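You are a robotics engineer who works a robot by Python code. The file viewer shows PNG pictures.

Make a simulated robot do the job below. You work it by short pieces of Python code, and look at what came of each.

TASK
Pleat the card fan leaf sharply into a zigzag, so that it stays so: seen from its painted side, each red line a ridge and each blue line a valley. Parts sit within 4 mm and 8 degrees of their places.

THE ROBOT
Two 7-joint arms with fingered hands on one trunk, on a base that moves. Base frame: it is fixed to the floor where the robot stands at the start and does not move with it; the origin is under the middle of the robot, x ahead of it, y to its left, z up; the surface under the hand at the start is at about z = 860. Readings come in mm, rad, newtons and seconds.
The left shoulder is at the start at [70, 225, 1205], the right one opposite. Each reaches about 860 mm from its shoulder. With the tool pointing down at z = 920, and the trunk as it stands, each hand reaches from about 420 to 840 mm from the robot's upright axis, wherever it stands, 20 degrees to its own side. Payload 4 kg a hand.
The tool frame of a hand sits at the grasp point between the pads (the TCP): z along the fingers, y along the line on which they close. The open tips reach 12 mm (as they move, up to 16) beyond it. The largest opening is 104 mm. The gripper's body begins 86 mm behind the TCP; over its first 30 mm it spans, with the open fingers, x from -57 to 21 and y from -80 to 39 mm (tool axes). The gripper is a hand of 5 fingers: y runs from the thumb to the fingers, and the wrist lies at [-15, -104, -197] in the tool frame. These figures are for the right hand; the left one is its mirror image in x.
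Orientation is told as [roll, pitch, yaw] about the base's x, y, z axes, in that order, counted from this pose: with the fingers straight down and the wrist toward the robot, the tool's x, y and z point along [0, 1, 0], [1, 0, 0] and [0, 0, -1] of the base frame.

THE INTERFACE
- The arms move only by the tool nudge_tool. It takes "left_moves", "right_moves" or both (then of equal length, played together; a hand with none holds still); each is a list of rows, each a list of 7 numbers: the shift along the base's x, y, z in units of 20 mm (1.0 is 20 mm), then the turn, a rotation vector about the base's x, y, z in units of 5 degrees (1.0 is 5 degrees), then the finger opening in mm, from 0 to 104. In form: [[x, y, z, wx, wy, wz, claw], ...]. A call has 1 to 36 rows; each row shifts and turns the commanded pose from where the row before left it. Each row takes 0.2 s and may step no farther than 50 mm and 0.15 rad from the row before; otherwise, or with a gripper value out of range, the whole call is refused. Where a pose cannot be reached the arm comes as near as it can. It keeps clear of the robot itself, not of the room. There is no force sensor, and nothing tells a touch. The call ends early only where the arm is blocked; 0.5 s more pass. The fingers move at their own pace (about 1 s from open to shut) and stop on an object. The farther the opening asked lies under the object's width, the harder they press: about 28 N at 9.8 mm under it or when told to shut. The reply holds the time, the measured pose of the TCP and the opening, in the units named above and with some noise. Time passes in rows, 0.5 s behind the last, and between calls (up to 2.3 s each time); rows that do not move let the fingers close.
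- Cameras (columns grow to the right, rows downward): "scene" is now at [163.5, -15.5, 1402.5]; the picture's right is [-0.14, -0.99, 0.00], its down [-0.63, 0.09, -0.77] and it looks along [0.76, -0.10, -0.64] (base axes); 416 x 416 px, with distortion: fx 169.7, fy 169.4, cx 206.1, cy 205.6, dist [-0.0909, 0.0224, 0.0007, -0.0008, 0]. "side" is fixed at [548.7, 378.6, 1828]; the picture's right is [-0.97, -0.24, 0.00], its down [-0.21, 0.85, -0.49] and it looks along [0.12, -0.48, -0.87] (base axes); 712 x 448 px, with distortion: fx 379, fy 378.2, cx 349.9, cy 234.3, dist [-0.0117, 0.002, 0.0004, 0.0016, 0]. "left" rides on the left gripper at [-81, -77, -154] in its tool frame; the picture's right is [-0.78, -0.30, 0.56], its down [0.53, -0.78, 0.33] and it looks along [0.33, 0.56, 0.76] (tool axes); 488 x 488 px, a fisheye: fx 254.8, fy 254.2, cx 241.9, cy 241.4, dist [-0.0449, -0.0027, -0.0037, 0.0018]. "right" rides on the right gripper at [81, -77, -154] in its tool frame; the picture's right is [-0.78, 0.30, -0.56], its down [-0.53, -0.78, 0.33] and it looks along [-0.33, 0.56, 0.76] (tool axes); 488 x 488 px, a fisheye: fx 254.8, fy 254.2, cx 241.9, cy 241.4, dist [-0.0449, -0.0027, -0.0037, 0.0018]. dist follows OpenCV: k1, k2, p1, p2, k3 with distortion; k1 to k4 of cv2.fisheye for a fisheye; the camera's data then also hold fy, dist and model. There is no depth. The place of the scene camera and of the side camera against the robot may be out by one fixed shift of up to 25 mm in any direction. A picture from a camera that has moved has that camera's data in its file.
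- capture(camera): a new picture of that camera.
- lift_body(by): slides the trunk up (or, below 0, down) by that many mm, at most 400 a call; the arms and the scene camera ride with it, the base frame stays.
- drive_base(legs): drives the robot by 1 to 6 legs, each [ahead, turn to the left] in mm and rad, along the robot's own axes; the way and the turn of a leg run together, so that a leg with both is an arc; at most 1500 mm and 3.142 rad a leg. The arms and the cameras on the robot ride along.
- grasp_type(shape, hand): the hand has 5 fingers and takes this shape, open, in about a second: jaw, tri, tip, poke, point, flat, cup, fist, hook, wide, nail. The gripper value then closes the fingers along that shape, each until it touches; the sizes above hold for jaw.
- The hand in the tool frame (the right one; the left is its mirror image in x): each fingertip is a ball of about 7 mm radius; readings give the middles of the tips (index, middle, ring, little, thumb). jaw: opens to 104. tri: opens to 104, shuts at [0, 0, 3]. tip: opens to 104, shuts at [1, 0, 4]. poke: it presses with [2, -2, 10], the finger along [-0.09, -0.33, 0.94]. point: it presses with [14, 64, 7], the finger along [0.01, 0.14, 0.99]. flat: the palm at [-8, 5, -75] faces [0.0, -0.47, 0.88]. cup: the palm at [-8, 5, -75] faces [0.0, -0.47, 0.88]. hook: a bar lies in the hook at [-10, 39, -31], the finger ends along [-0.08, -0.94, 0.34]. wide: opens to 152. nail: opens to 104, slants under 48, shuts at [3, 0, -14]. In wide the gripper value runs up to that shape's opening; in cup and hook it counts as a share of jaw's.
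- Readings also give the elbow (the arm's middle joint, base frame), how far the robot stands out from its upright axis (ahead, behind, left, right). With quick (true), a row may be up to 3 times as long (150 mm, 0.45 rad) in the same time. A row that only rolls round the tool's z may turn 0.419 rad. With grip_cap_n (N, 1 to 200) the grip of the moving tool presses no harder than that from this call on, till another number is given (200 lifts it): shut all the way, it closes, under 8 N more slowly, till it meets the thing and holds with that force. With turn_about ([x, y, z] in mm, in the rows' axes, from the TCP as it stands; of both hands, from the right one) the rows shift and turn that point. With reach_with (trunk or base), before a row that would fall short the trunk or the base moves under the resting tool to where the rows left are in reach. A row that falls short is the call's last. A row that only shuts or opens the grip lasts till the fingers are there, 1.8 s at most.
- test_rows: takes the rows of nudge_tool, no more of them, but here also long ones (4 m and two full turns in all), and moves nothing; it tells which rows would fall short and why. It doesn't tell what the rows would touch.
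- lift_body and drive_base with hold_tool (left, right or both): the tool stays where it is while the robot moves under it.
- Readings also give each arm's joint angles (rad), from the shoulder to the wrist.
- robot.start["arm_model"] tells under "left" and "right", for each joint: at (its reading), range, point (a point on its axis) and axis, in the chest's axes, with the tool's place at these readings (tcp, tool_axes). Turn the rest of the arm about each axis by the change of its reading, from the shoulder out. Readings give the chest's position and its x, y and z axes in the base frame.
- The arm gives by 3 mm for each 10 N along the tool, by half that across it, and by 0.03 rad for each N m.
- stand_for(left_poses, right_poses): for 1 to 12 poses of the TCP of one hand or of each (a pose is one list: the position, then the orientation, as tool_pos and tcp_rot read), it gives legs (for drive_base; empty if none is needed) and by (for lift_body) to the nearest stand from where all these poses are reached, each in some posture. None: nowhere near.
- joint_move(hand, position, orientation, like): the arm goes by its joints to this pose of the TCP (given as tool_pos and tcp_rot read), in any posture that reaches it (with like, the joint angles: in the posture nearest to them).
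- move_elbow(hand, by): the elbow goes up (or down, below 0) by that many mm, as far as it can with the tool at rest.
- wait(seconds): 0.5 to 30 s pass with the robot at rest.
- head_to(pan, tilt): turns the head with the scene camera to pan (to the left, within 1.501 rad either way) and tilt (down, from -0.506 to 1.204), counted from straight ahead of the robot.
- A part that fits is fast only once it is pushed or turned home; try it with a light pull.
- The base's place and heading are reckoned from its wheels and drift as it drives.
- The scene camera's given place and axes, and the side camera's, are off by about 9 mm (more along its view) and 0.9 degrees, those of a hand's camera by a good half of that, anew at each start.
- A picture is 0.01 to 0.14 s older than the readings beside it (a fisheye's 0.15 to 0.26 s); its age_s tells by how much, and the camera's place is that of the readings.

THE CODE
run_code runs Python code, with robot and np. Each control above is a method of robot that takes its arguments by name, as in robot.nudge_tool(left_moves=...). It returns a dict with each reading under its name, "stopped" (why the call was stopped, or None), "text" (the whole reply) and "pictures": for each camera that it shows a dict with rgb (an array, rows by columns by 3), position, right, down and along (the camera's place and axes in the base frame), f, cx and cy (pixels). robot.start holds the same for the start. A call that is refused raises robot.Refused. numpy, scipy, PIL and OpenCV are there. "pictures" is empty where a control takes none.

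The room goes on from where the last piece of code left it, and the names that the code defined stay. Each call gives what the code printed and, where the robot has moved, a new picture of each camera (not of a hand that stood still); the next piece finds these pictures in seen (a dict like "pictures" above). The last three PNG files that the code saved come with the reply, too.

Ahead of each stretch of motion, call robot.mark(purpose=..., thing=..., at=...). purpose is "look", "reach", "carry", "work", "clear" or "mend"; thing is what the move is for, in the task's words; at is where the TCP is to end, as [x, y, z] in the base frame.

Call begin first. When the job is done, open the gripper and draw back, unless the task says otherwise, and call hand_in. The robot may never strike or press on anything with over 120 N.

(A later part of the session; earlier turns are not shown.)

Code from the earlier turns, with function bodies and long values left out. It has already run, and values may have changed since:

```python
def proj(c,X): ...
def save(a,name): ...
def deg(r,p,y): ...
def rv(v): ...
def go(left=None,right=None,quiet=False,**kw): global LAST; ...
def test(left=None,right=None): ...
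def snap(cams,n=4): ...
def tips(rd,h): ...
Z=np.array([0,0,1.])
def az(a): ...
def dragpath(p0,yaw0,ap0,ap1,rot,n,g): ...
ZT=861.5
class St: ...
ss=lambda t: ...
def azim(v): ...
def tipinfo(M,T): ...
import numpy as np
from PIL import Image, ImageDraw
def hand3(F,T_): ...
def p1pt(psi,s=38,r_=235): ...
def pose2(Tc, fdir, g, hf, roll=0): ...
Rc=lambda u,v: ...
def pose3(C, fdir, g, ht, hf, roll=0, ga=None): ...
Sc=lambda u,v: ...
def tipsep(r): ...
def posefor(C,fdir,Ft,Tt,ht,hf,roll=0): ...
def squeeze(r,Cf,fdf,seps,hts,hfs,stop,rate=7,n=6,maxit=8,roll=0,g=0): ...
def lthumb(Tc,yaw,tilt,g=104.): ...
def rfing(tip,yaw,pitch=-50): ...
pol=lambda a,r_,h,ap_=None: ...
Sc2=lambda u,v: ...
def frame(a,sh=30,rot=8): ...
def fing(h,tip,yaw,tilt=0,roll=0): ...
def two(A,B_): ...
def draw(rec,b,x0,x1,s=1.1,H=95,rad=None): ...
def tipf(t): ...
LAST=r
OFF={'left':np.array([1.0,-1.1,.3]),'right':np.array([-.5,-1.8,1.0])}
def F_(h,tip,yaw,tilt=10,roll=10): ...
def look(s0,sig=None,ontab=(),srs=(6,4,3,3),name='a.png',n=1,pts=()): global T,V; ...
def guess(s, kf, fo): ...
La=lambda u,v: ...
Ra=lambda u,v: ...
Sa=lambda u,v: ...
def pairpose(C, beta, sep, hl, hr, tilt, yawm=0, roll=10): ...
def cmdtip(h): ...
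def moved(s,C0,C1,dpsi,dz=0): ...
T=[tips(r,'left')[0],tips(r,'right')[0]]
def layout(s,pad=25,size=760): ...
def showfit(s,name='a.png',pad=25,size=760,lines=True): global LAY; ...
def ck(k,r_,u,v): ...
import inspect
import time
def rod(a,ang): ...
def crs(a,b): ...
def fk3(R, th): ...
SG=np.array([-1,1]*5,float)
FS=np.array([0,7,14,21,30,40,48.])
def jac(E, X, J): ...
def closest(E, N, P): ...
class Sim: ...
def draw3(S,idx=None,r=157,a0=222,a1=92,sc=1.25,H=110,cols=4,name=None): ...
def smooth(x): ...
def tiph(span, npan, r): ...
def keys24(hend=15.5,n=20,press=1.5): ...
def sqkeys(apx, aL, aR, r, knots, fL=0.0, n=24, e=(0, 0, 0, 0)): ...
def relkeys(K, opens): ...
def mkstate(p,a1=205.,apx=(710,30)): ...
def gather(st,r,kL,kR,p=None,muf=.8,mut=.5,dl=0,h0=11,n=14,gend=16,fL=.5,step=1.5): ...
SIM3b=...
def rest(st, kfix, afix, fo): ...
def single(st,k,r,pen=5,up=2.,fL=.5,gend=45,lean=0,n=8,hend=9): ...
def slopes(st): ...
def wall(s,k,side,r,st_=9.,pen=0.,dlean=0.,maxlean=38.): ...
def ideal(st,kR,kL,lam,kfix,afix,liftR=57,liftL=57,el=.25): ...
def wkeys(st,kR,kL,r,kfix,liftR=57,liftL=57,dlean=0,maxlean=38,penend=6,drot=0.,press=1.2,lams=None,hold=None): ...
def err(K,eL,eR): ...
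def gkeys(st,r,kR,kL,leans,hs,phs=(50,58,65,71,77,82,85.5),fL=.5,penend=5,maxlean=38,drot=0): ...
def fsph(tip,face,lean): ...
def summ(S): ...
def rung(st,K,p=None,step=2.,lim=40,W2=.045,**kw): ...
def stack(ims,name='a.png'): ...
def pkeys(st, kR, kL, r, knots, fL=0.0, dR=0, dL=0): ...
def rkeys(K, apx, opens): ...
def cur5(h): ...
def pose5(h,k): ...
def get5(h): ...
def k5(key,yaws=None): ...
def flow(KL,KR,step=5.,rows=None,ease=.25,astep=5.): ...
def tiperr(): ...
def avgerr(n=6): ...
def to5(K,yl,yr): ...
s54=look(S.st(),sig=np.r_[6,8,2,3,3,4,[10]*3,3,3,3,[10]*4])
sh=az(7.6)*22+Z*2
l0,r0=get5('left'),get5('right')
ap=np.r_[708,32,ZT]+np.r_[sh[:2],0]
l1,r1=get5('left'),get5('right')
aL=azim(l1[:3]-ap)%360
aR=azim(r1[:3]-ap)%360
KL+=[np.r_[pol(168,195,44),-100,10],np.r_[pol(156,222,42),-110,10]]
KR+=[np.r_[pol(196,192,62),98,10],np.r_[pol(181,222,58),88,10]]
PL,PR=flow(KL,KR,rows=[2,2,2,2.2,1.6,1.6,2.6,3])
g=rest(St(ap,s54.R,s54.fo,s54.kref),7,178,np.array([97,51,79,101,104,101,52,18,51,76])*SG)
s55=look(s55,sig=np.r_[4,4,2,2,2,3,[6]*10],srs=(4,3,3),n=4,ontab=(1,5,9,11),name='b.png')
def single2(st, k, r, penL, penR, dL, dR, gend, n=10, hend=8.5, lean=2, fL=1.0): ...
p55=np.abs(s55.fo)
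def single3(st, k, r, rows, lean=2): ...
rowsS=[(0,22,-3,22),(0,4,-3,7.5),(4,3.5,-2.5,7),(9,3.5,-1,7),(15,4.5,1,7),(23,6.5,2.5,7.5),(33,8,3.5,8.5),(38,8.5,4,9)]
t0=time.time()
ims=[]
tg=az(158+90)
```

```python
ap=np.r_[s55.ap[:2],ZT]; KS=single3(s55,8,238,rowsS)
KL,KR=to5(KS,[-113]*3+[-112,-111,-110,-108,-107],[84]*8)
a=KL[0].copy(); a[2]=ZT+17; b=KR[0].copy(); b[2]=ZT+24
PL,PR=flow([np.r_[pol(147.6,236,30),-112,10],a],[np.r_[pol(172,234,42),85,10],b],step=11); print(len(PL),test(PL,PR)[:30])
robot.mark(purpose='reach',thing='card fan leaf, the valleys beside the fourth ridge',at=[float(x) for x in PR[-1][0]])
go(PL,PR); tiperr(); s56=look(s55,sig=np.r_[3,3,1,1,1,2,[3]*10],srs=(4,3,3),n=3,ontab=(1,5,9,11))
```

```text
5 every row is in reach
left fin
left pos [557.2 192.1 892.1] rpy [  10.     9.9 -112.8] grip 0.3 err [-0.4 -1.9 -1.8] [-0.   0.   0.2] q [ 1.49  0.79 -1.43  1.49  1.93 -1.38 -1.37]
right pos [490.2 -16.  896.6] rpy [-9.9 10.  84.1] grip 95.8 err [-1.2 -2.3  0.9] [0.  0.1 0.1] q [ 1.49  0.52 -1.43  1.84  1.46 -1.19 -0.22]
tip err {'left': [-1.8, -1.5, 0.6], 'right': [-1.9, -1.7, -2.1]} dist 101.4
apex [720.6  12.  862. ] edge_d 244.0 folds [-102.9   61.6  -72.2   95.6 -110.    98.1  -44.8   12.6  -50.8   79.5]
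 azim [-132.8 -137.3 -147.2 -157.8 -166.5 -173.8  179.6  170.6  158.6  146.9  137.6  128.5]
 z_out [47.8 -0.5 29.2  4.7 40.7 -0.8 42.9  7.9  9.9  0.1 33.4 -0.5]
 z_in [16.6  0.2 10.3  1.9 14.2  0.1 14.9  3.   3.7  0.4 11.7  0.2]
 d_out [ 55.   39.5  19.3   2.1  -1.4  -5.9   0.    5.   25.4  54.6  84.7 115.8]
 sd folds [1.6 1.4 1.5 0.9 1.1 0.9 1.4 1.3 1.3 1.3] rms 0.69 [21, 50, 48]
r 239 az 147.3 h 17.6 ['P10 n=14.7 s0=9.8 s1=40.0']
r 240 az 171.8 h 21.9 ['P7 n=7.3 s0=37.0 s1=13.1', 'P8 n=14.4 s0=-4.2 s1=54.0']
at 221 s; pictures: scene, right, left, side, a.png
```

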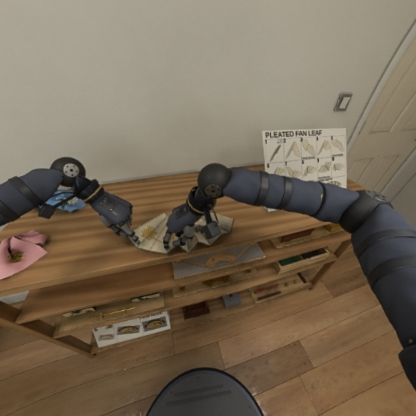

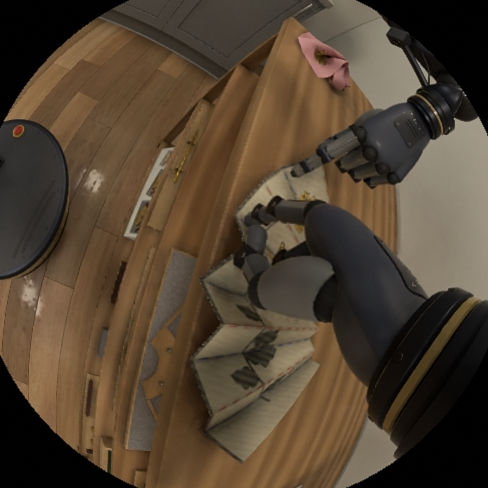

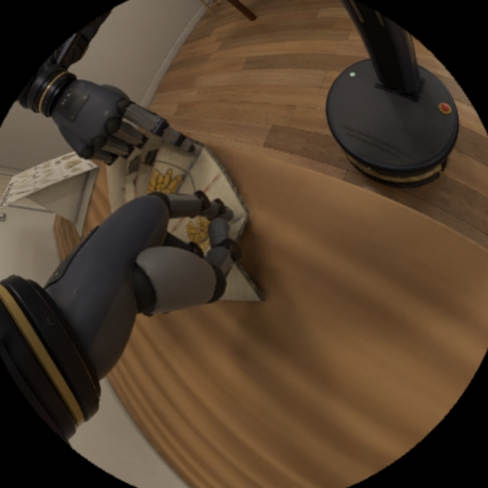

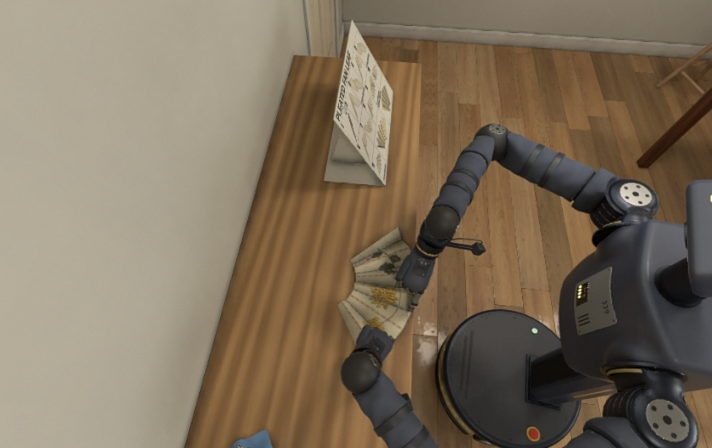

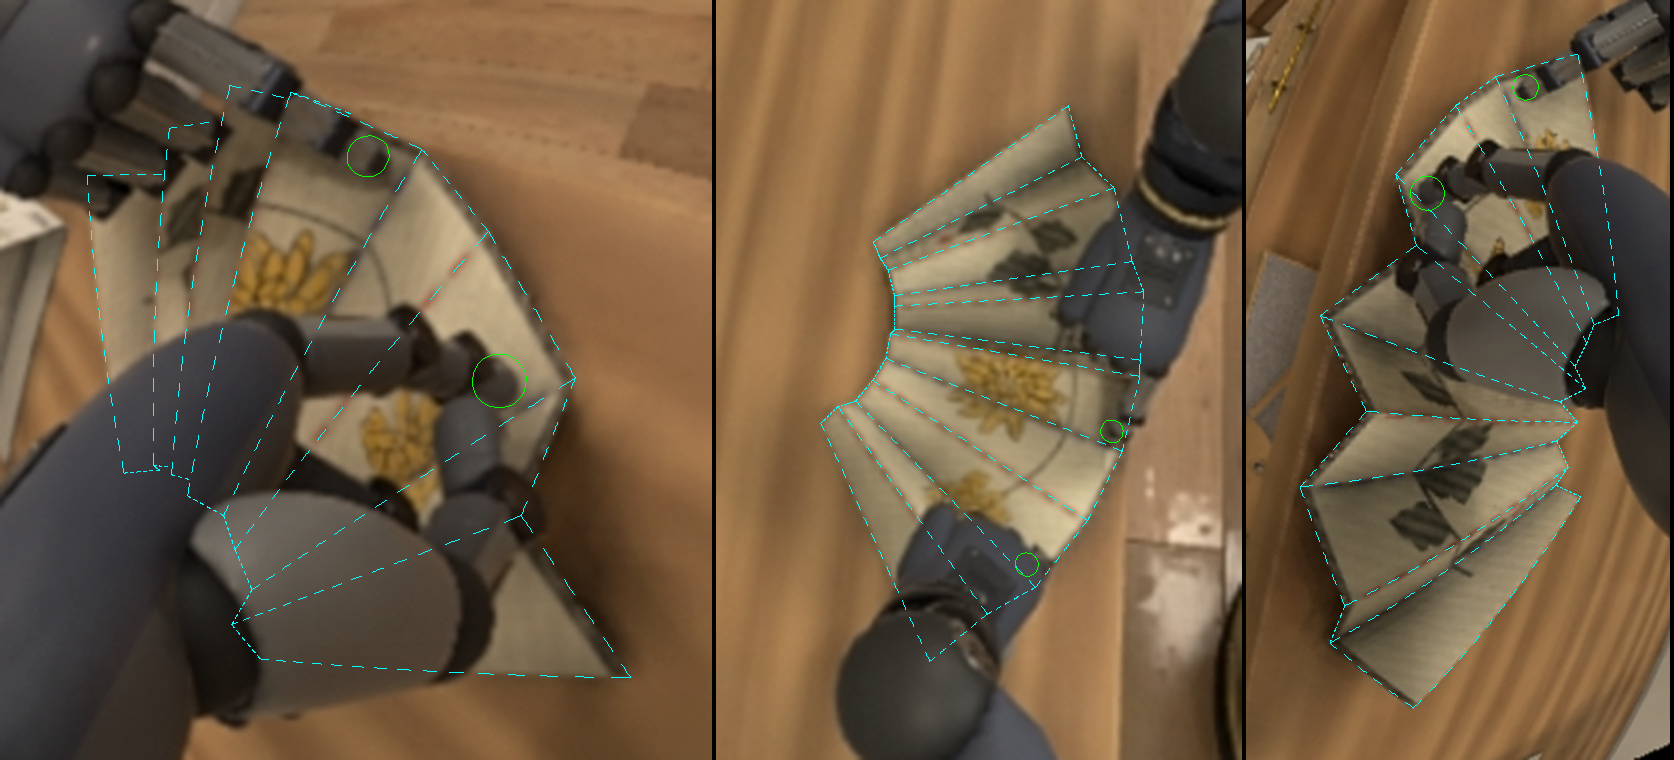

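```python
OFF['left']=OFF['left']+np.array([-1.5,-.8,.6]); OFF['right']=OFF['right']+np.array([-1.7,-1.2,-1.5])
rowsS=[(-.3,22,-2.5,22),(-.3,4,-2.5,7.5),(4,3.5,-2.2,7),(9,3.5,-1,7),(15,4.5,1,7),(23,6.5,2.5,7.5),(33,8,3.5,8.5),(38,8.5,4,9)]
sB=St(np.r_[720.7,11.9,ZT],s56.R,s56.fo,s56.kref); ap=sB.ap.copy(); KS=single3(sB,8,238,rowsS)
KL,KR=to5(KS,[-113]*3+[-112,-111,-110,-108,-107],[84]*8)
PL,PR=flow(KL[1:5],KR[1:5],rows=[4,2,2,2]); print(len(PL),test(PL,PR)[:30])
robot.mark(purpose='work',thing='card fan leaf, push up the fourth ridge',at=[float(x) for x in PL[-1][0]])
go(PL,PR); tiperr()
S=Sim(s55,KS[0],muf=.9,mut=.6,p=p55); S.run(KS[:5],1.2); S.st().info(); s57=look(S.st(),sig=np.r_[4,4,1,2,2,3,[8]*4,[14]*6],srs=(8,6,4,3))
```

```text
12 every row is in reach
left fin
left pos [549.6 181.6 882. ] rpy [  10.1    9.9 -110.9] grip 0.3 err [ 0.4 -1.4  1.2] [-0.1 -0.1  0.1] q [ 1.5   0.8  -1.48  1.55  1.92 -1.3  -1.31]
right pos [492.3  -9.5 882. ] rpy [-9.9 10.  84.1] grip 95.8 err [-1.3 -0.7  1.8] [0.  0.1 0.1] q [ 1.47  0.51 -1.46  1.82  1.44 -1.16 -0.22]
tip err {'left': [0.4, -0.2, 3.0], 'right': [0.1, -0.2, 0.2]} dist 82.6
apex [720.9  12.3 861.6] edge_d 244.4 folds [-102.8   60.5  -71.9   97.2  -86.6   64.1  -60.1   54.   -60.2   63.7]
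 azim [-127.7 -132.2 -142.1 -152.9 -161.5 -168.6 -178.8  171.1  160.4  149.7  139.6  129.4]
 z_out [48.3 -0.  29.5  5.7 42.1 -0.  27.9 -0.2 23.7 -0.3 27.7 -0. ]
 z_in [16.5  0.1 10.1  2.  14.4  0.1  9.6  0.   8.1 -0.   9.5  0.1]
 d_out [ 70.   53.4  30.    8.9   2.4  -5.   -2.5   4.7  23.1  47.1  78.2 112.7]
apex [720.6  11.4 861.5] edge_d 244.0 folds [-100.6   71.9  -68.7   92.6  -95.8   77.9  -39.6    2.1  -43.    79.4]
 azim [-128.5 -135.  -143.8 -154.2 -163.7 -170.6 -179.8  170.8  158.8  146.8  137.8  128.4]
 z_out [42.5 -1.3 34.4  8.5 40.7 -2.2 31.5 -1.  -0.2 -1.2 33.5  1. ]
 z_in [14.5 -0.4 11.7  2.9 13.9 -0.7 10.7 -0.3 -0.  -0.4 11.4  0.4]
 d_out [ 66.6  45.4  26.6   6.5   0.1  -5.9  -2.    4.6  24.9  54.7  84.  115.9]
 sd folds [2.6 1.9 2.1 1.  1.5 1.1 1.8 2.  2.5 1.5] rms 0.77 [20, 49, 45]
r 238 az 150.3 h 7.5 ['P9 n=8.4 s0=34.8 s1=14.8']
r 238 az 170.3 h 7.2 ['P7 n=7.6 s0=45.9 s1=3.6', 'P8 n=8.2 s0=2.1 s1=47.4']
at 224 s; pictures: scene, right, left, side, a.png
```

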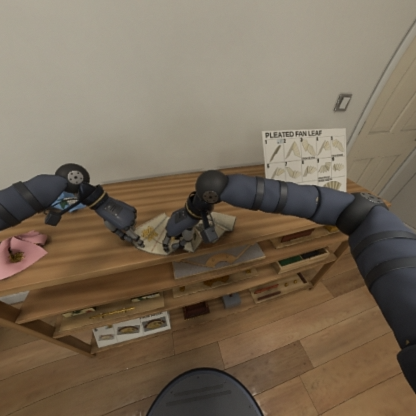

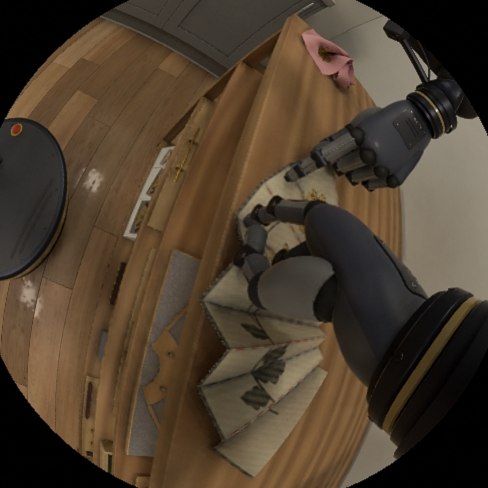

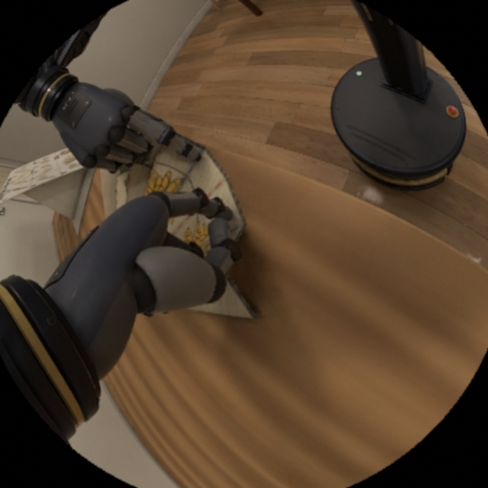

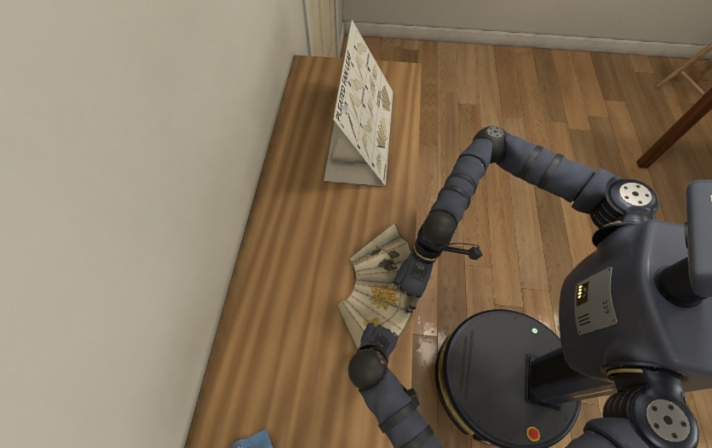

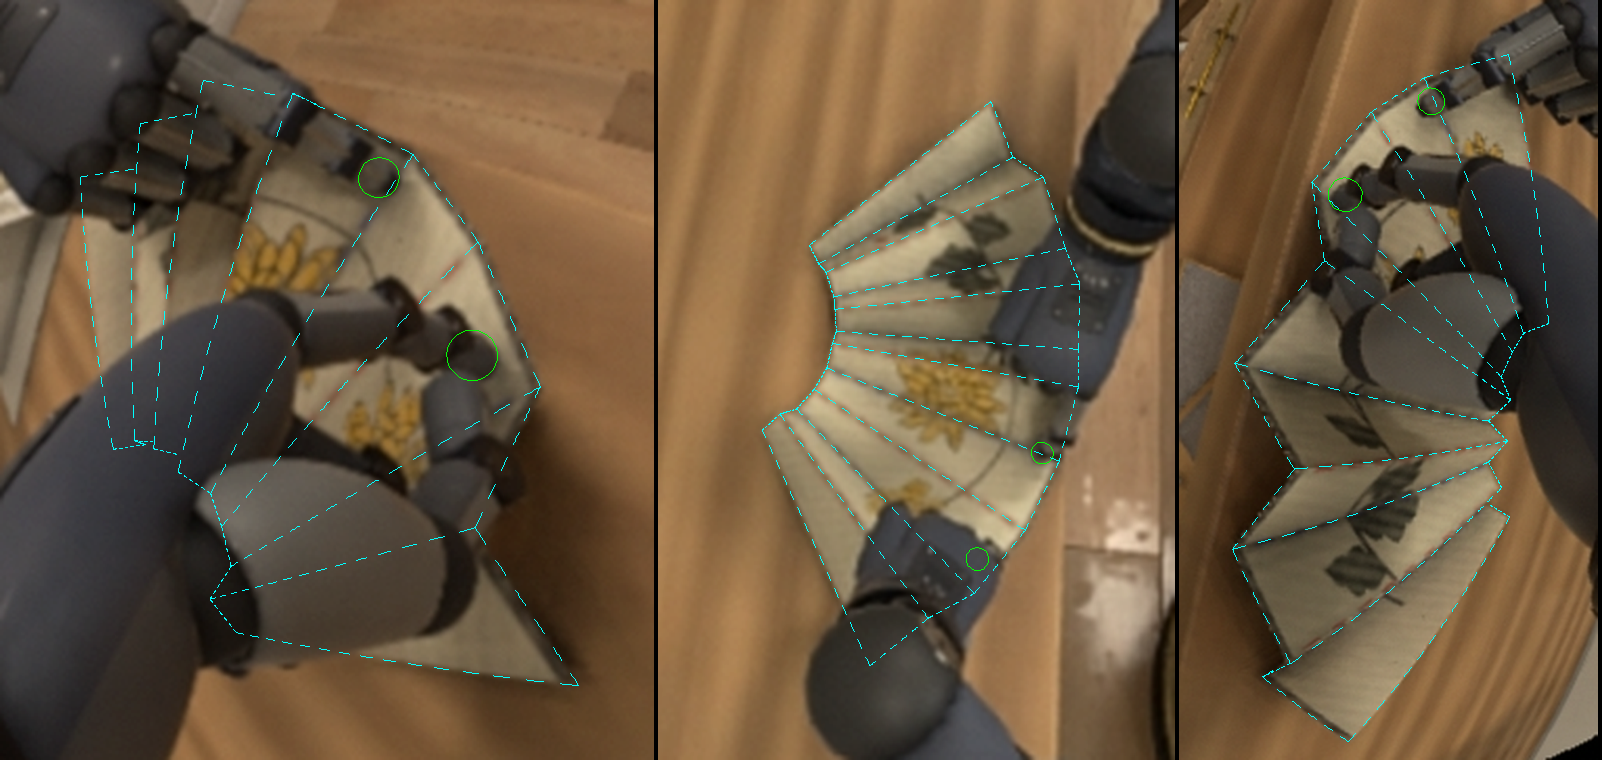

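```python
p57=np.array([102,65,71,95,97,80,43,12,49,78.]); sC=mkstate(p57); E_=sC.M()[1]; sC=St(np.r_[720.6,11.6,ZT],rv([0,0,np.radians(146.8-azim(E_[9]))])@sC.R,sC.fo,sC.kref); sC.info()
rowsB=[(-7,22,0,20),(-7,6.5,0.5,7),(-7,6.5,1,4),(-6.5,6.5,6,3.5),(-5.5,6.5,12,3.5),(-3,7,20,5),(0,7.5,29,7),(2,8,38,8.5)]
rowsA=[(-4,22,-4,22),(-4,4,-4.5,7),(2,3.5,-4.5,7),(8,3.5,-3,7),(15,4.5,0,7),(23,6.5,2.5,7.5),(33,8,3.5,8.5),(38,8.5,4,9)]
t0=time.time(); ims=[]
for nm,rows in (('A',rowsA),('B',rowsB)):
  for muf,mut,eL,eR in ((.7,.7,(0,0),(0,0)),(.7,.6,(1.5,0),(-1.5,0)),(.9,.6,(-1.5,0),(1.5,0))):
    K=err(single3(sC,8,240,rows),tg*eL[0]+Z*eL[1],tg*eR[0]+Z*eR[1]); S=Sim(sC,K[0],muf=muf,mut=mut,p=p57); S.run(K,1.2); print(nm,muf,mut,eL,eR,summ(S),round(time.time()-t0)); ims.append(draw3(S,idx=[1,2,3,4,5,7],cols=6,r=238,a0=200,a1=125,sc=1.,H=80))
stack(ims)
```

```text
apex [720.6  11.6 861.5] edge_d 244.0 folds [-101.7   64.   -72.1   94.9  -95.4   79.9  -43.8   11.8  -47.2   78.4]
 azim [-129.5 -134.6 -144.3 -154.9 -163.7 -171.  -179.9  170.7  158.7  146.8  137.5  128.3]
 z_out [47.1 -0.  31.   6.1 41.6 -0.  35.   2.4  6.7 -0.  33.3  0. ]
 z_in [16.  -0.  10.5  2.1 14.1 -0.  11.9  0.8  2.3 -0.  11.3  0. ]
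 d_out [ 64.1  46.3  25.1   5.6   0.3  -5.9  -1.4   4.8  25.2  54.7  85.  116.5]
A 0.7 0.7 (0, 0) (0, 0) set 102 65 71 94 81 52 43 60 38 41 up 8 Fmax 19 4
A 0.7 0.6 (1.5, 0) (-1.5, 0) set 102 65 71 95 82 53 43 63 43 43 up 7 Fmax 19 10
A 0.9 0.6 (-1.5, 0) (1.5, 0) set 102 65 71 95 78 44 43 62 39 28 up 8 Fmax 15 17
B 0.7 0.7 (0, 0) (0, 0) set 102 65 71 95 79 47 43 58 38 41 up 7 Fmax 20 19
B 0.7 0.6 (1.5, 0) (-1.5, 0) set 102 65 71 95 79 47 43 60 42 45 up 7 Fmax 20 25
B 0.9 0.6 (-1.5, 0) (1.5, 0) set 102 65 71 95 79 45 43 57 38 36 up 7 Fmax 18 33
at 224 s; pictures: a.png
```

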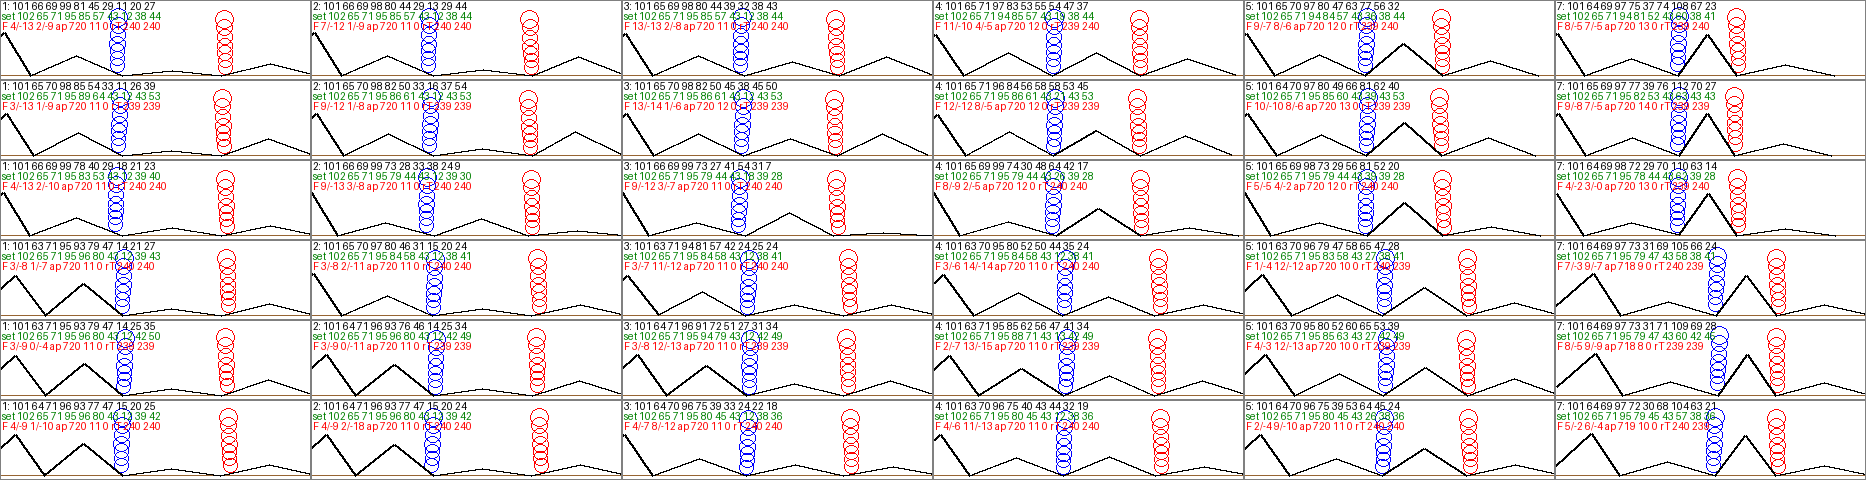

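```python
rowsA=[(6,14,-2,14),(-3.5,12.5,-4,13),(-4,4.5,-4.2,7.2),(2,4,-4.2,7.2),(8,3.8,-3,7.2),(13,4.3,-1,7.2),(23,6.5,2.5,7.8),(31,8,3.5,8.8),(35,8.5,4,9.3)]
ap=np.r_[sC.ap[:2],ZT]; KS=single3(sC,8,240,rowsA)
KL,KR=to5(KS,[-112,-113,-113,-113,-112,-111,-110,-108,-107],[84]*9)
PL,PR=flow(KL[:6],KR[:6],rows=[2,2,3,2,2,1.7]); print(len(PL),test(PL,PR)[:30])
robot.mark(purpose='mend',thing='card fan leaf, set the slipped fingertip back and push up the fourth ridge',at=[float(x) for x in PL[-1][0]])
go(PL,PR); tiperr()
S=Sim(sC,KS[1],muf=.8,mut=.6,p=p57); S.run(KS[1:6],1.2); S.st().info(); s58=look(S.st(),sig=np.r_[4,4,1,2,2,3,[8]*4,[14]*6],srs=(8,6,4,3))
```

```text
15 every row is in reach
left fin
left pos [547.9 183.9 880.2] rpy [   9.9    9.6 -110.9] grip 0.3 err [-0.7 -1.8 -0.4] [-0.3  0.3  0.2] q [ 1.49  0.81 -1.47  1.55  1.92 -1.31 -1.32]
right pos [491.2 -11.5 881.1] rpy [-9.9  9.9 84.1] grip 0.1 err [ 0.1 -0.7  0.7] [0.2 0.1 0.1] q [ 1.46  0.52 -1.45  1.84  1.43 -1.17 -0.22]
tip err {'left': [-0.3, -2.2, 2.2], 'right': [-0.5, 0.5, -1.7]} dist 85.0
apex [720.7  12.1 861.6] edge_d 244.2 folds [-101.7   65.7  -70.2   98.3  -81.5   47.3  -50.9   52.7  -46.6   38.1]
 azim [-126.2 -131.9 -141.2 -151.9 -160.8 -167.4 -178.4  170.7  159.9  149.2  137.9  126.5]
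 z_out [46.  -0.  33.   9.  43.8 -0.  21.2 -0.2 23.2 -0.4 17.1 -0. ]
 z_in [15.7  0.1 11.3  3.1 15.   0.1  7.3  0.   8.  -0.   5.9  0.1]
 d_out [ 74.1  54.2  32.2  10.2   3.   -4.9  -3.6   5.   23.7  48.3  82.9 123.2]
apex [720.5  11.4 861.5] edge_d 243.8 folds [-100.7   70.7  -72.8   92.3  -84.1   71.7  -41.3    1.8  -40.1   77.7]
 azim [-127.4 -133.7 -142.7 -153.1 -162.  -169.7 -179.7  171.   159.   147.   137.7  128.3]
 z_out [41.6 -2.8 32.1  6.4 41.7  1.4 29.8 -3.4 -1.8 -1.8 31.7 -0.9]
 z_in [14.1 -1.  10.9  2.2 14.1  0.4 10.1 -1.2 -0.6 -0.6 10.7 -0.3]
 d_out [ 69.5  48.7  28.6   7.9   1.4  -5.9  -2.3   4.3  24.4  54.1  84.  116. ]
 sd folds [2.5 2.  2.2 1.1 1.9 1.2 1.8 1.9 2.5 1.5] rms 0.92 [20, 49, 44]
r 239 az 150.3 h 6.5 ['P9 n=8.2 s0=35.9 s1=14.0']
r 240 az 170.8 h 5.5 ['P7 n=7.3 s0=45.2 s1=4.9', 'P8 n=8.8 s0=1.1 s1=48.8']
at 227 s; pictures: scene, right, side, a.png
```

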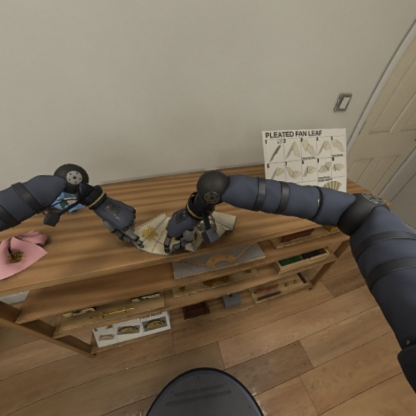

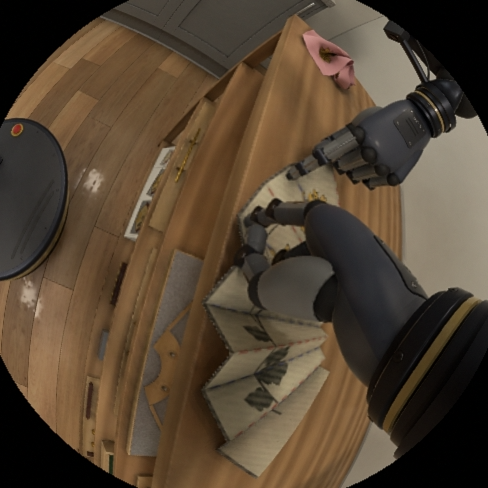

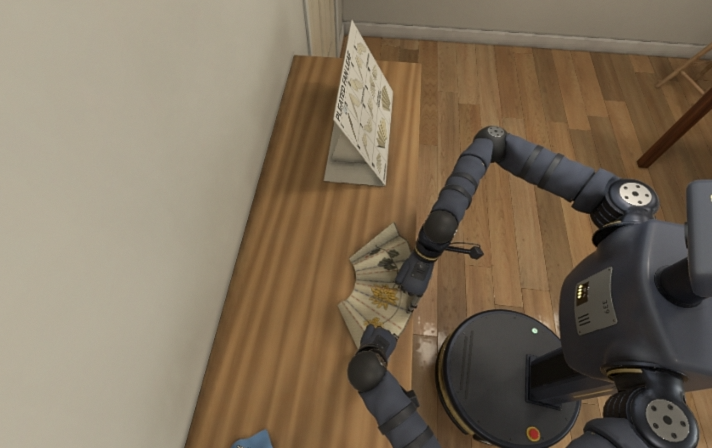

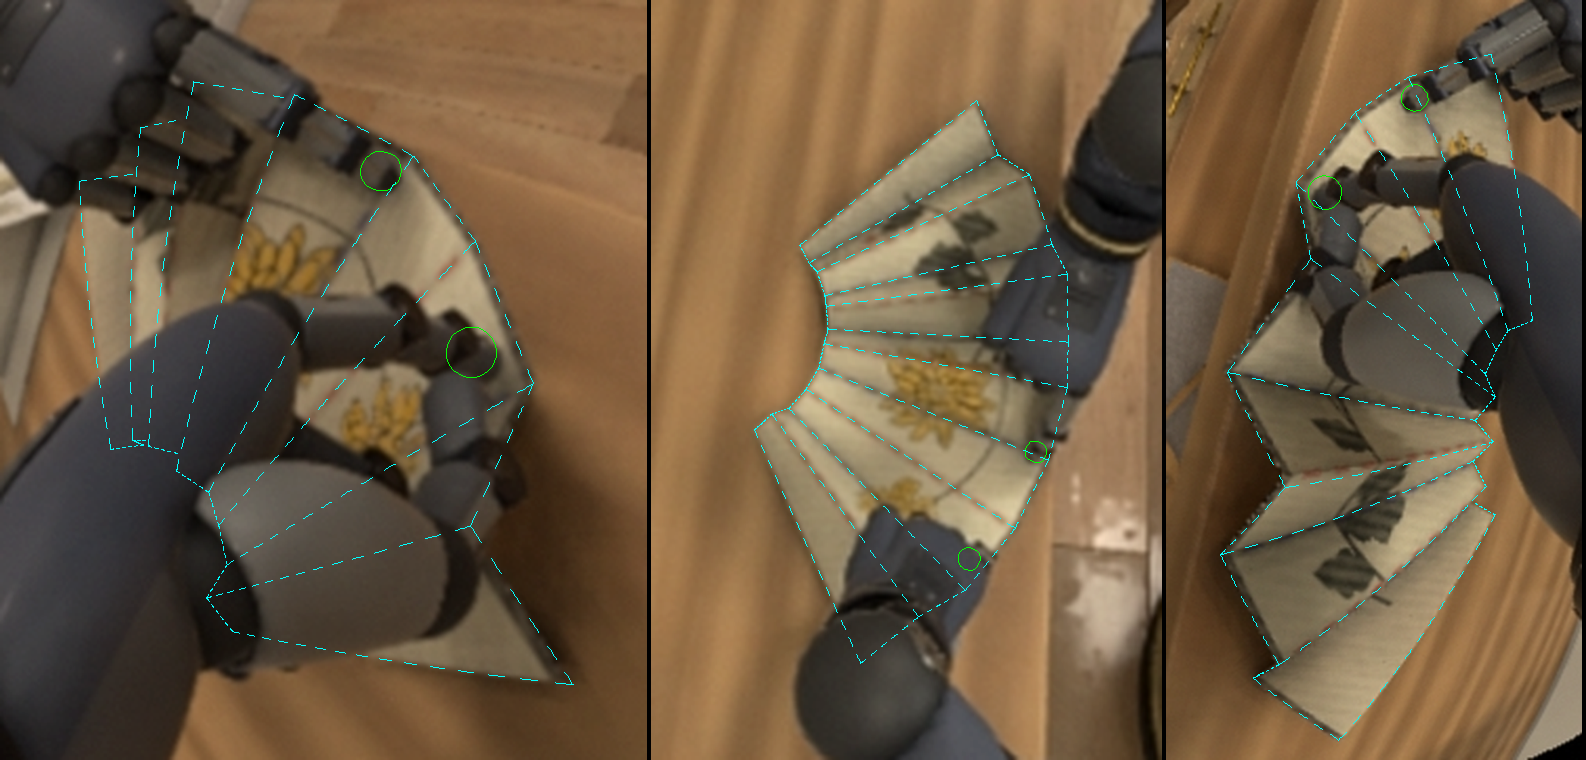

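```python
for h in ('left','right'): print(h,np.round(LAST[h+'_fingertips'],1).tolist()); print(np.round(tips(LAST,h)-Z*ZT,1).tolist())
M=s58.M()
for h in ('left','right'): tipinfo(M,[tips(LAST,h)[4]])
V2=snap(['left','right'],4)
def box(c,X,d):
    u,v=proj(c,np.array([X]))[0]; return int(u-d),int(v-d),int(u+d),int(v+d)
ims=[]
for cam,X in (('left',T[0]),('right',T[0]),('left',T[1]),('right',T[1])):
    b=box(V2[cam],X,38); ims.append(np.array(Image.fromarray(V2[cam]['rgb']).crop(b).resize((480,480),Image.BICUBIC)))
save(np.clip(np.hstack(ims)*1.35,0,255).astype(np.uint8),'a.png')
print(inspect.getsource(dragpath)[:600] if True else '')
```

```text
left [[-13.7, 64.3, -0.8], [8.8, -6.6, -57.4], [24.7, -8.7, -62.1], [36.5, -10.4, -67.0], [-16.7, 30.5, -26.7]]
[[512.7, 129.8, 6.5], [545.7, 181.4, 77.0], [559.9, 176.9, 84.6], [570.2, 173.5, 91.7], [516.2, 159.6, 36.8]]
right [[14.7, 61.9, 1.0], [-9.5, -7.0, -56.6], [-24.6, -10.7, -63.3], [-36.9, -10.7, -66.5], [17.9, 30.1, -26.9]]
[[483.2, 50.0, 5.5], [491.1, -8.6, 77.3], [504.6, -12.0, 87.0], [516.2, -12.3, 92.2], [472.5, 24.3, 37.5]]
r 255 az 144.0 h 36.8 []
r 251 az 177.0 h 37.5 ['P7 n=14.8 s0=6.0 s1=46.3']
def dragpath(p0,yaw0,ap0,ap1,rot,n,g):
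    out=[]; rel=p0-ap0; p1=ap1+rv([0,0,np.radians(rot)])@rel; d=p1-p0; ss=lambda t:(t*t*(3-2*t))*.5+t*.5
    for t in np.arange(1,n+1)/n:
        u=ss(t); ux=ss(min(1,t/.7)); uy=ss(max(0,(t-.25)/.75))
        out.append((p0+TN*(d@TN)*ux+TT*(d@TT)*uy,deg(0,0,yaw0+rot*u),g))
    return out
at 227 s; pictures: a.png
```

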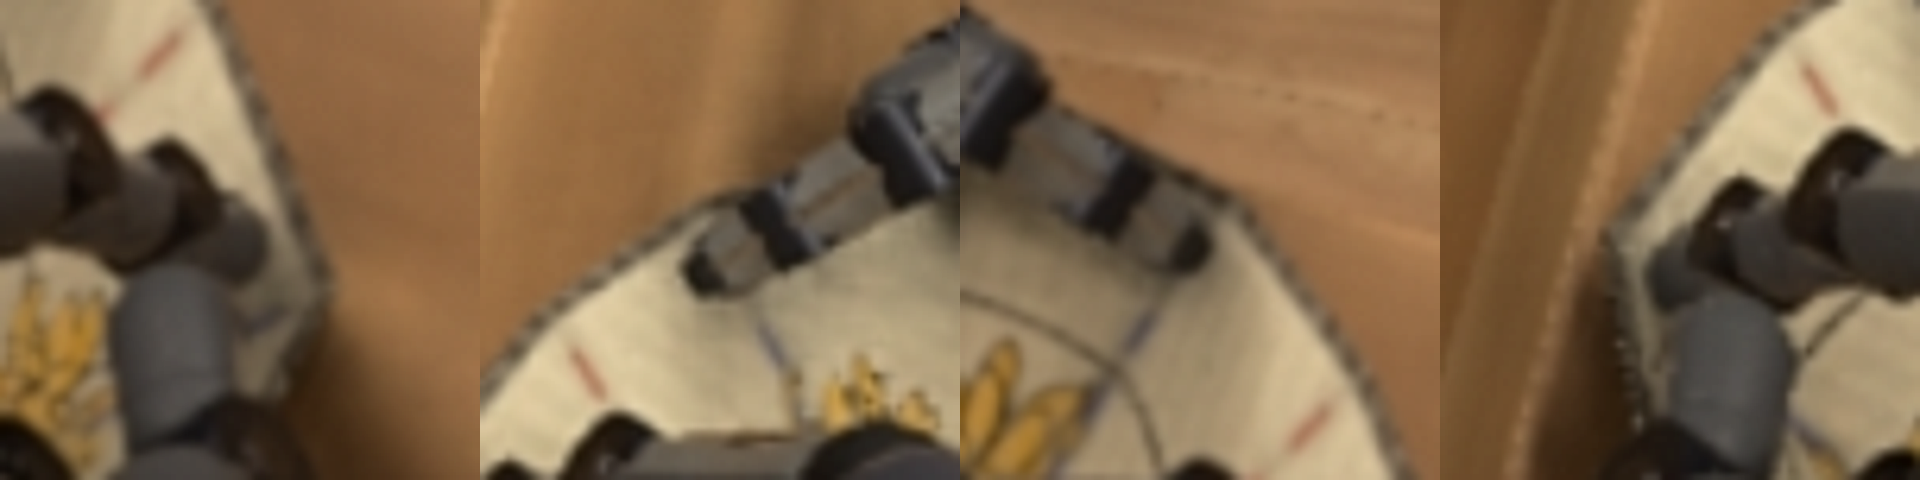

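```python
SIM3c=SIM3b[SIM3b.index('class Sim'):SIM3b.index('def fsph')].replace("VIS=np.r_[[.002]*3,[40]*3,[3]*10,[.001]*6]","VIS=np.r_[[.001]*3,[15]*3,[1]*10,[.001]*6]").replace('KC=30.','KC=s.KC').replace('p=None):','p=None,KC=30.):\n        s.KC=KC').replace('range(40)','range(50)').replace('de<2e-5','de<1e-5')
exec(SIM3c)
t0=time.time(); ims=[]
for KC,muf,mut in ((3,.9,.6),(3,.6,.6),(8,.6,.6),(8,.45,.6),(30,.45,.6)):
    K=single3(sC,8,240,rowsA[1:6]); S=Sim(sC,K[0],muf=muf,mut=mut,p=p57,KC=KC); S.run(K,1.); print(KC,muf,mut,summ(S),np.round(S.T[:,2],1),round(time.time()-t0)); ims.append(draw3(S,idx=[1,2,3,4],cols=4,r=238,a0=200,a1=125,sc=1.5,H=70))
stack(ims)
```

```text
3 0.9 0.6 set 102 65 71 95 96 80 43 12 49 68 up 12 Fmax 8 [5.6 7.2] 2
3 0.6 0.6 set 102 65 71 95 95 78 43 12 49 68 up 12 Fmax 7 [5.7 8. ] 4
8 0.6 0.6 set 102 65 71 95 89 67 43 12 44 56 up 16 Fmax 12 [6.5 8.3] 5
8 0.45 0.6 set 102 65 71 95 89 68 43 12 44 56 up 16 Fmax 10 [6.5 8.2] 7
30 0.45 0.6 set 102 65 71 95 86 61 43 12 39 46 up 17 Fmax 12 [7.1 8.4] 9
at 227 s; pictures: a.png
```

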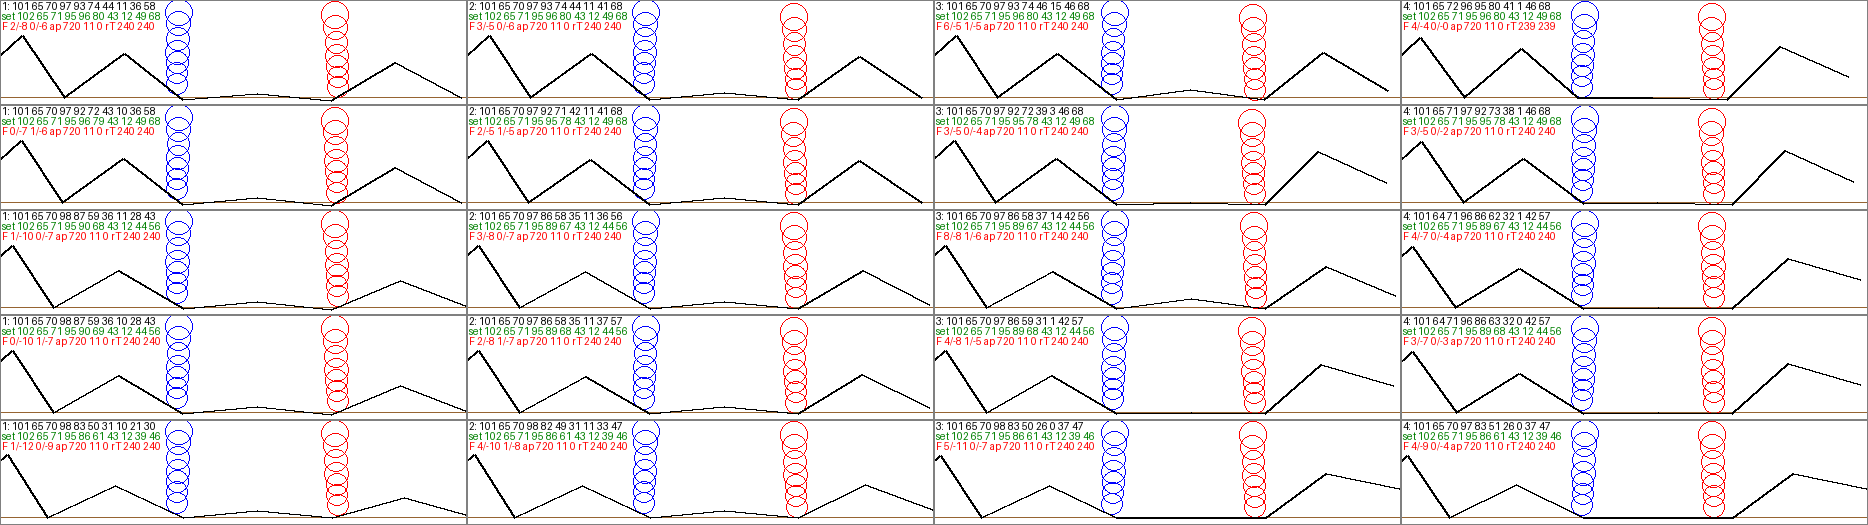

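```python
t0=time.time(); ims=[]
DES={'hard':[(-1,14,-3,14),(-1,-2,-3,3),(5,-3,-3,3),(12,-3,-2,3),(22,0,0,4)],
     'pre':[(-1,24,-9,22),(-1,22,-9,6),(-.5,8,-9,5),(1,1,-9,4),(7,-1,-8,3),(14,0,-5,3),(24,2,-1,4)],
     'pre2':[(-1,24,-6,22),(-1,22,-6,1),(-1,8,-6,1),(0,1,-6,1),(7,-1,-6,1),(14,0,-4,2),(24,2,-1,4)]}
for nm,rows in DES.items():
  for KC,muf,mut in ((3,.9,.6),(3,.7,.6),(5,.6,.6)):
    K=single3(sC,8,240,rows); S=Sim(sC,K[0],muf=muf,mut=mut,p=p57,KC=KC); S.run(K,1.); print(nm,KC,muf,mut,summ(S),round(time.time()-t0)); ims.append(draw3(S,idx=range(len(rows)-5,len(rows)),cols=5,r=238,a0=200,a1=125,sc=1.2,H=70))
stack(ims)
```

```text
hard 3 0.9 0.6 set 102 65 71 95 92 75 43 12 49 61 up 9 Fmax 25 3
hard 3 0.7 0.6 set 102 65 71 95 90 72 43 12 49 74 up 7 Fmax 19 7
hard 5 0.6 0.6 set 102 65 71 95 85 58 42 12 49 70 up 10 Fmax 33 11
pre 3 0.9 0.6 set 102 65 71 95 74 31 41 34 49 59 up 9 Fmax 15 17
pre 3 0.7 0.6 set 102 65 71 95 78 43 37 12 49 78 up 9 Fmax 16 21
pre 5 0.6 0.6 set 102 65 71 95 72 27 30 12 49 78 up 12 Fmax 25 26
pre2 3 0.9 0.6 set 102 65 71 95 64 18 33 36 49 58 up 14 Fmax 15 35
pre2 3 0.7 0.6 set 102 65 71 95 63 16 34 33 49 61 up 15 Fmax 14 42
pre2 5 0.6 0.6 set 102 65 71 95 70 24 29 12 49 78 up 13 Fmax 21 45
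at 227 s; pictures: a.png
```

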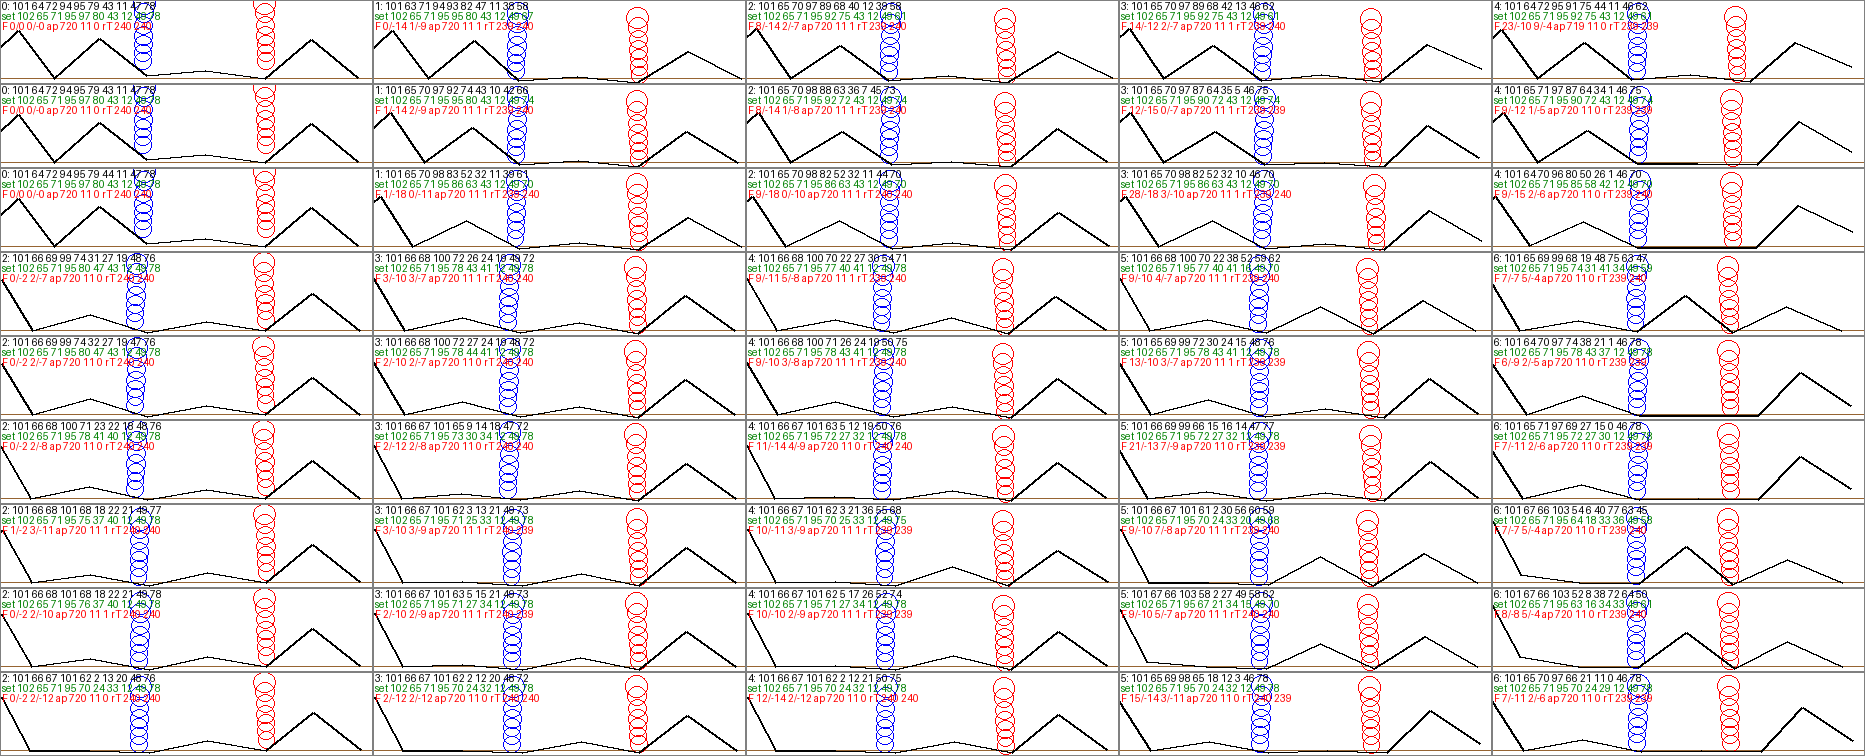

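```python
srcF=SIM3c.replace('class Sim:','class SimF:'); i0=srcF.index('        U=off[:,-1]'); i1=srcF.index('        return E,N,Xv,gv,Q')
srcF=srcF[:i0]+"        P=(T[:,None]+off).reshape(-1,3); Q=closest(E,N,P-a); D=(P-a)[:,None]-Q; d=np.linalg.norm(D,axis=2); gs=d-7.6\n"+srcF[i1:]; exec(srcF)
pD=np.array([101,68,71,94,90,75,43,11,47,78.]); sD=mkstate(pD); E_=sD.M()[1]; sD=St(np.r_[720.5,11.5,ZT],rv([0,0,np.radians(147-azim(E_[9]))])@sD.R,sD.fo,sD.kref); ap=sD.ap.copy(); sD.info()
far=fsph([0,0,2000.],0,0); ims=[]
for dl,hh in ((-18,17),(-18,15),(-24,17)):
    a_=147+np.degrees(dl/225); K=[(fsph(pol(a_,225,30),a_+90,2),far),(fsph(pol(a_,225,hh),a_+90,2),far)]
    S=Sim(sD,K[0],muf=.7,mut=.6,p=pD,KC=4); S.run(K,1.); print(dl,hh,summ(S)); M=S.st().M(); print('  z_out',np.round(M[0][2]+M[1][6:,2]*250-ZT,1),'az8',round(azim(M[1][8]),1))
def jawoffs(b,g,roll=0):
    R=rv([0,0,np.radians(b+90)])@deg(0,0,0)@rv([0,np.radians(roll),0]); y=g/2
    return np.array([[-6,7+y,7],[11,7+y,8],[28,8+y,4],[43,8+y,-14],[0,-8-y,6],[-6,13+y,-8],[0,-16-y,-8]])@R.T
def punchoffs(b,slope=20): return FS[:,None]*.6*(az(b)*np.cos(np.radians(slope))+Z*np.sin(np.radians(slope)))
def vkeys(b,g,hd,hps,rd=205,rp_=239,shift=0):
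    K=[]; o=jawoffs(b,g); po=punchoffs(b)
    for hp,hd_ in zip(hps,hd):
        K.append(((pol(b,rd,hd_+7)+az(b+90)*shift,o),(pol(b,np.sqrt(rp_**2-hp**2),hp),po)))
    return K
t0=time.time()
for g,hd,hps in ((35,[36,26,26,28,30,30],[9,9,25,38,48,56]),(35,[36,24,22,22,22,22],[9,9,20,30,40,48])):
    K=vkeys(159,g,hd,hps); S=SimF(sD,K[0],muf=.7,mut=.6,p=pD,KC=4); S.T[1,2]=-12; S.run(K,1.); print(summ(S),round(time.time()-t0)); ims.append(draw3(S,cols=6,r=215,a0=225,a1=120,sc=.8,H=100)); S.st().info()
stack(ims)
```

```text
apex [720.5  11.5 861.5] edge_d 243.9 folds [-100.7   66.7  -72.8   92.9  -89.7   74.4  -43.4   10.9  -45.3   78.3]
 azim [-128.1 -133.7 -143.2 -153.6 -162.6 -170.  -179.6  170.9  158.9  147.   137.7  128.4]
 z_out [46.2 -0.  31.9  5.9 40.9 -0.  31.9  0.   5.1 -0.  33.2  0. ]
 z_in [15.7 -0.  10.9  2.  13.9 -0.  10.8  0.   1.7 -0.  11.3  0. ]
 d_out [ 68.   48.8  27.4   7.2   0.9  -5.9  -2.1   4.4  24.5  54.1  84.2 115.7]
-18 17 set 101 68 71 94 90 75 43 11 47 66 up 5 Fmax 2
  z_out [32.8  2.4  7.9 -0.4 25.  -0.1] az8 158.8
-18 15 set 101 68 71 94 90 75 43 11 47 61 up 5 Fmax 3
  z_out [33.6  3.7  9.3 -0.5 21.9 -0.1] az8 158.8
-24 17 set 101 68 71 94 90 75 43 11 47 57 up 5 Fmax 2
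  z_out [34.2  4.7 10.3 -0.4 20.  -0.1] az8 158.8
set 101 68 71 89 89 64 43 51 47 58 up 21 Fmax 15 4
apex [716.8  12.6 853.1] edge_d 240.3 folds [-100.7   65.3  -73.3   86.6  -89.3   63.9  -78.2   96.3  -65.2   45.9]
 azim [-129.8 -135.3 -145.1 -155.5 -164.8 -173.   177.7  166.7  158.9  150.6  138.9  128.5]
 z_out [62.  16.  46.4 19.6 53.1 15.  48.5 26.3 66.  28.5 42.9 15.7]
 z_in [15.6 -0.1 10.2  1.2 12.6 -0.4 11.   3.4 16.9  4.2  9.1 -0.2]
 d_out [ 63.6  41.9  23.5   2.6   0.1  -8.6   0.5   9.1  30.9  42.9  78.9 112.4]
set 101 68 71 91 88 63 43 54 47 56 up 14 Fmax 15 10
apex [718.1  11.9 856.8] edge_d 241.6 folds [-100.7   65.5  -73.3   88.5  -88.1   63.8  -80.2  100.2  -66.5   42.9]
 azim [-130.8 -136.1 -145.9 -156.3 -165.4 -173.4  177.2  166.3  158.9  150.9  139.3  128.7]
 z_out [55.5  9.  39.5 12.7 46.9  8.  40.4 17.2 58.1 19.  33.3  8.6]
 z_in [15.7 -0.1 10.3  1.2 12.8 -0.4 10.6  2.7 16.6  3.3  8.2 -0.2]
 d_out [ 60.2  40.4  21.4   2.   -1.2  -8.1  -0.3   9.5  29.3  41.9  77.2 112.7]
at 227 s; pictures: a.png
```

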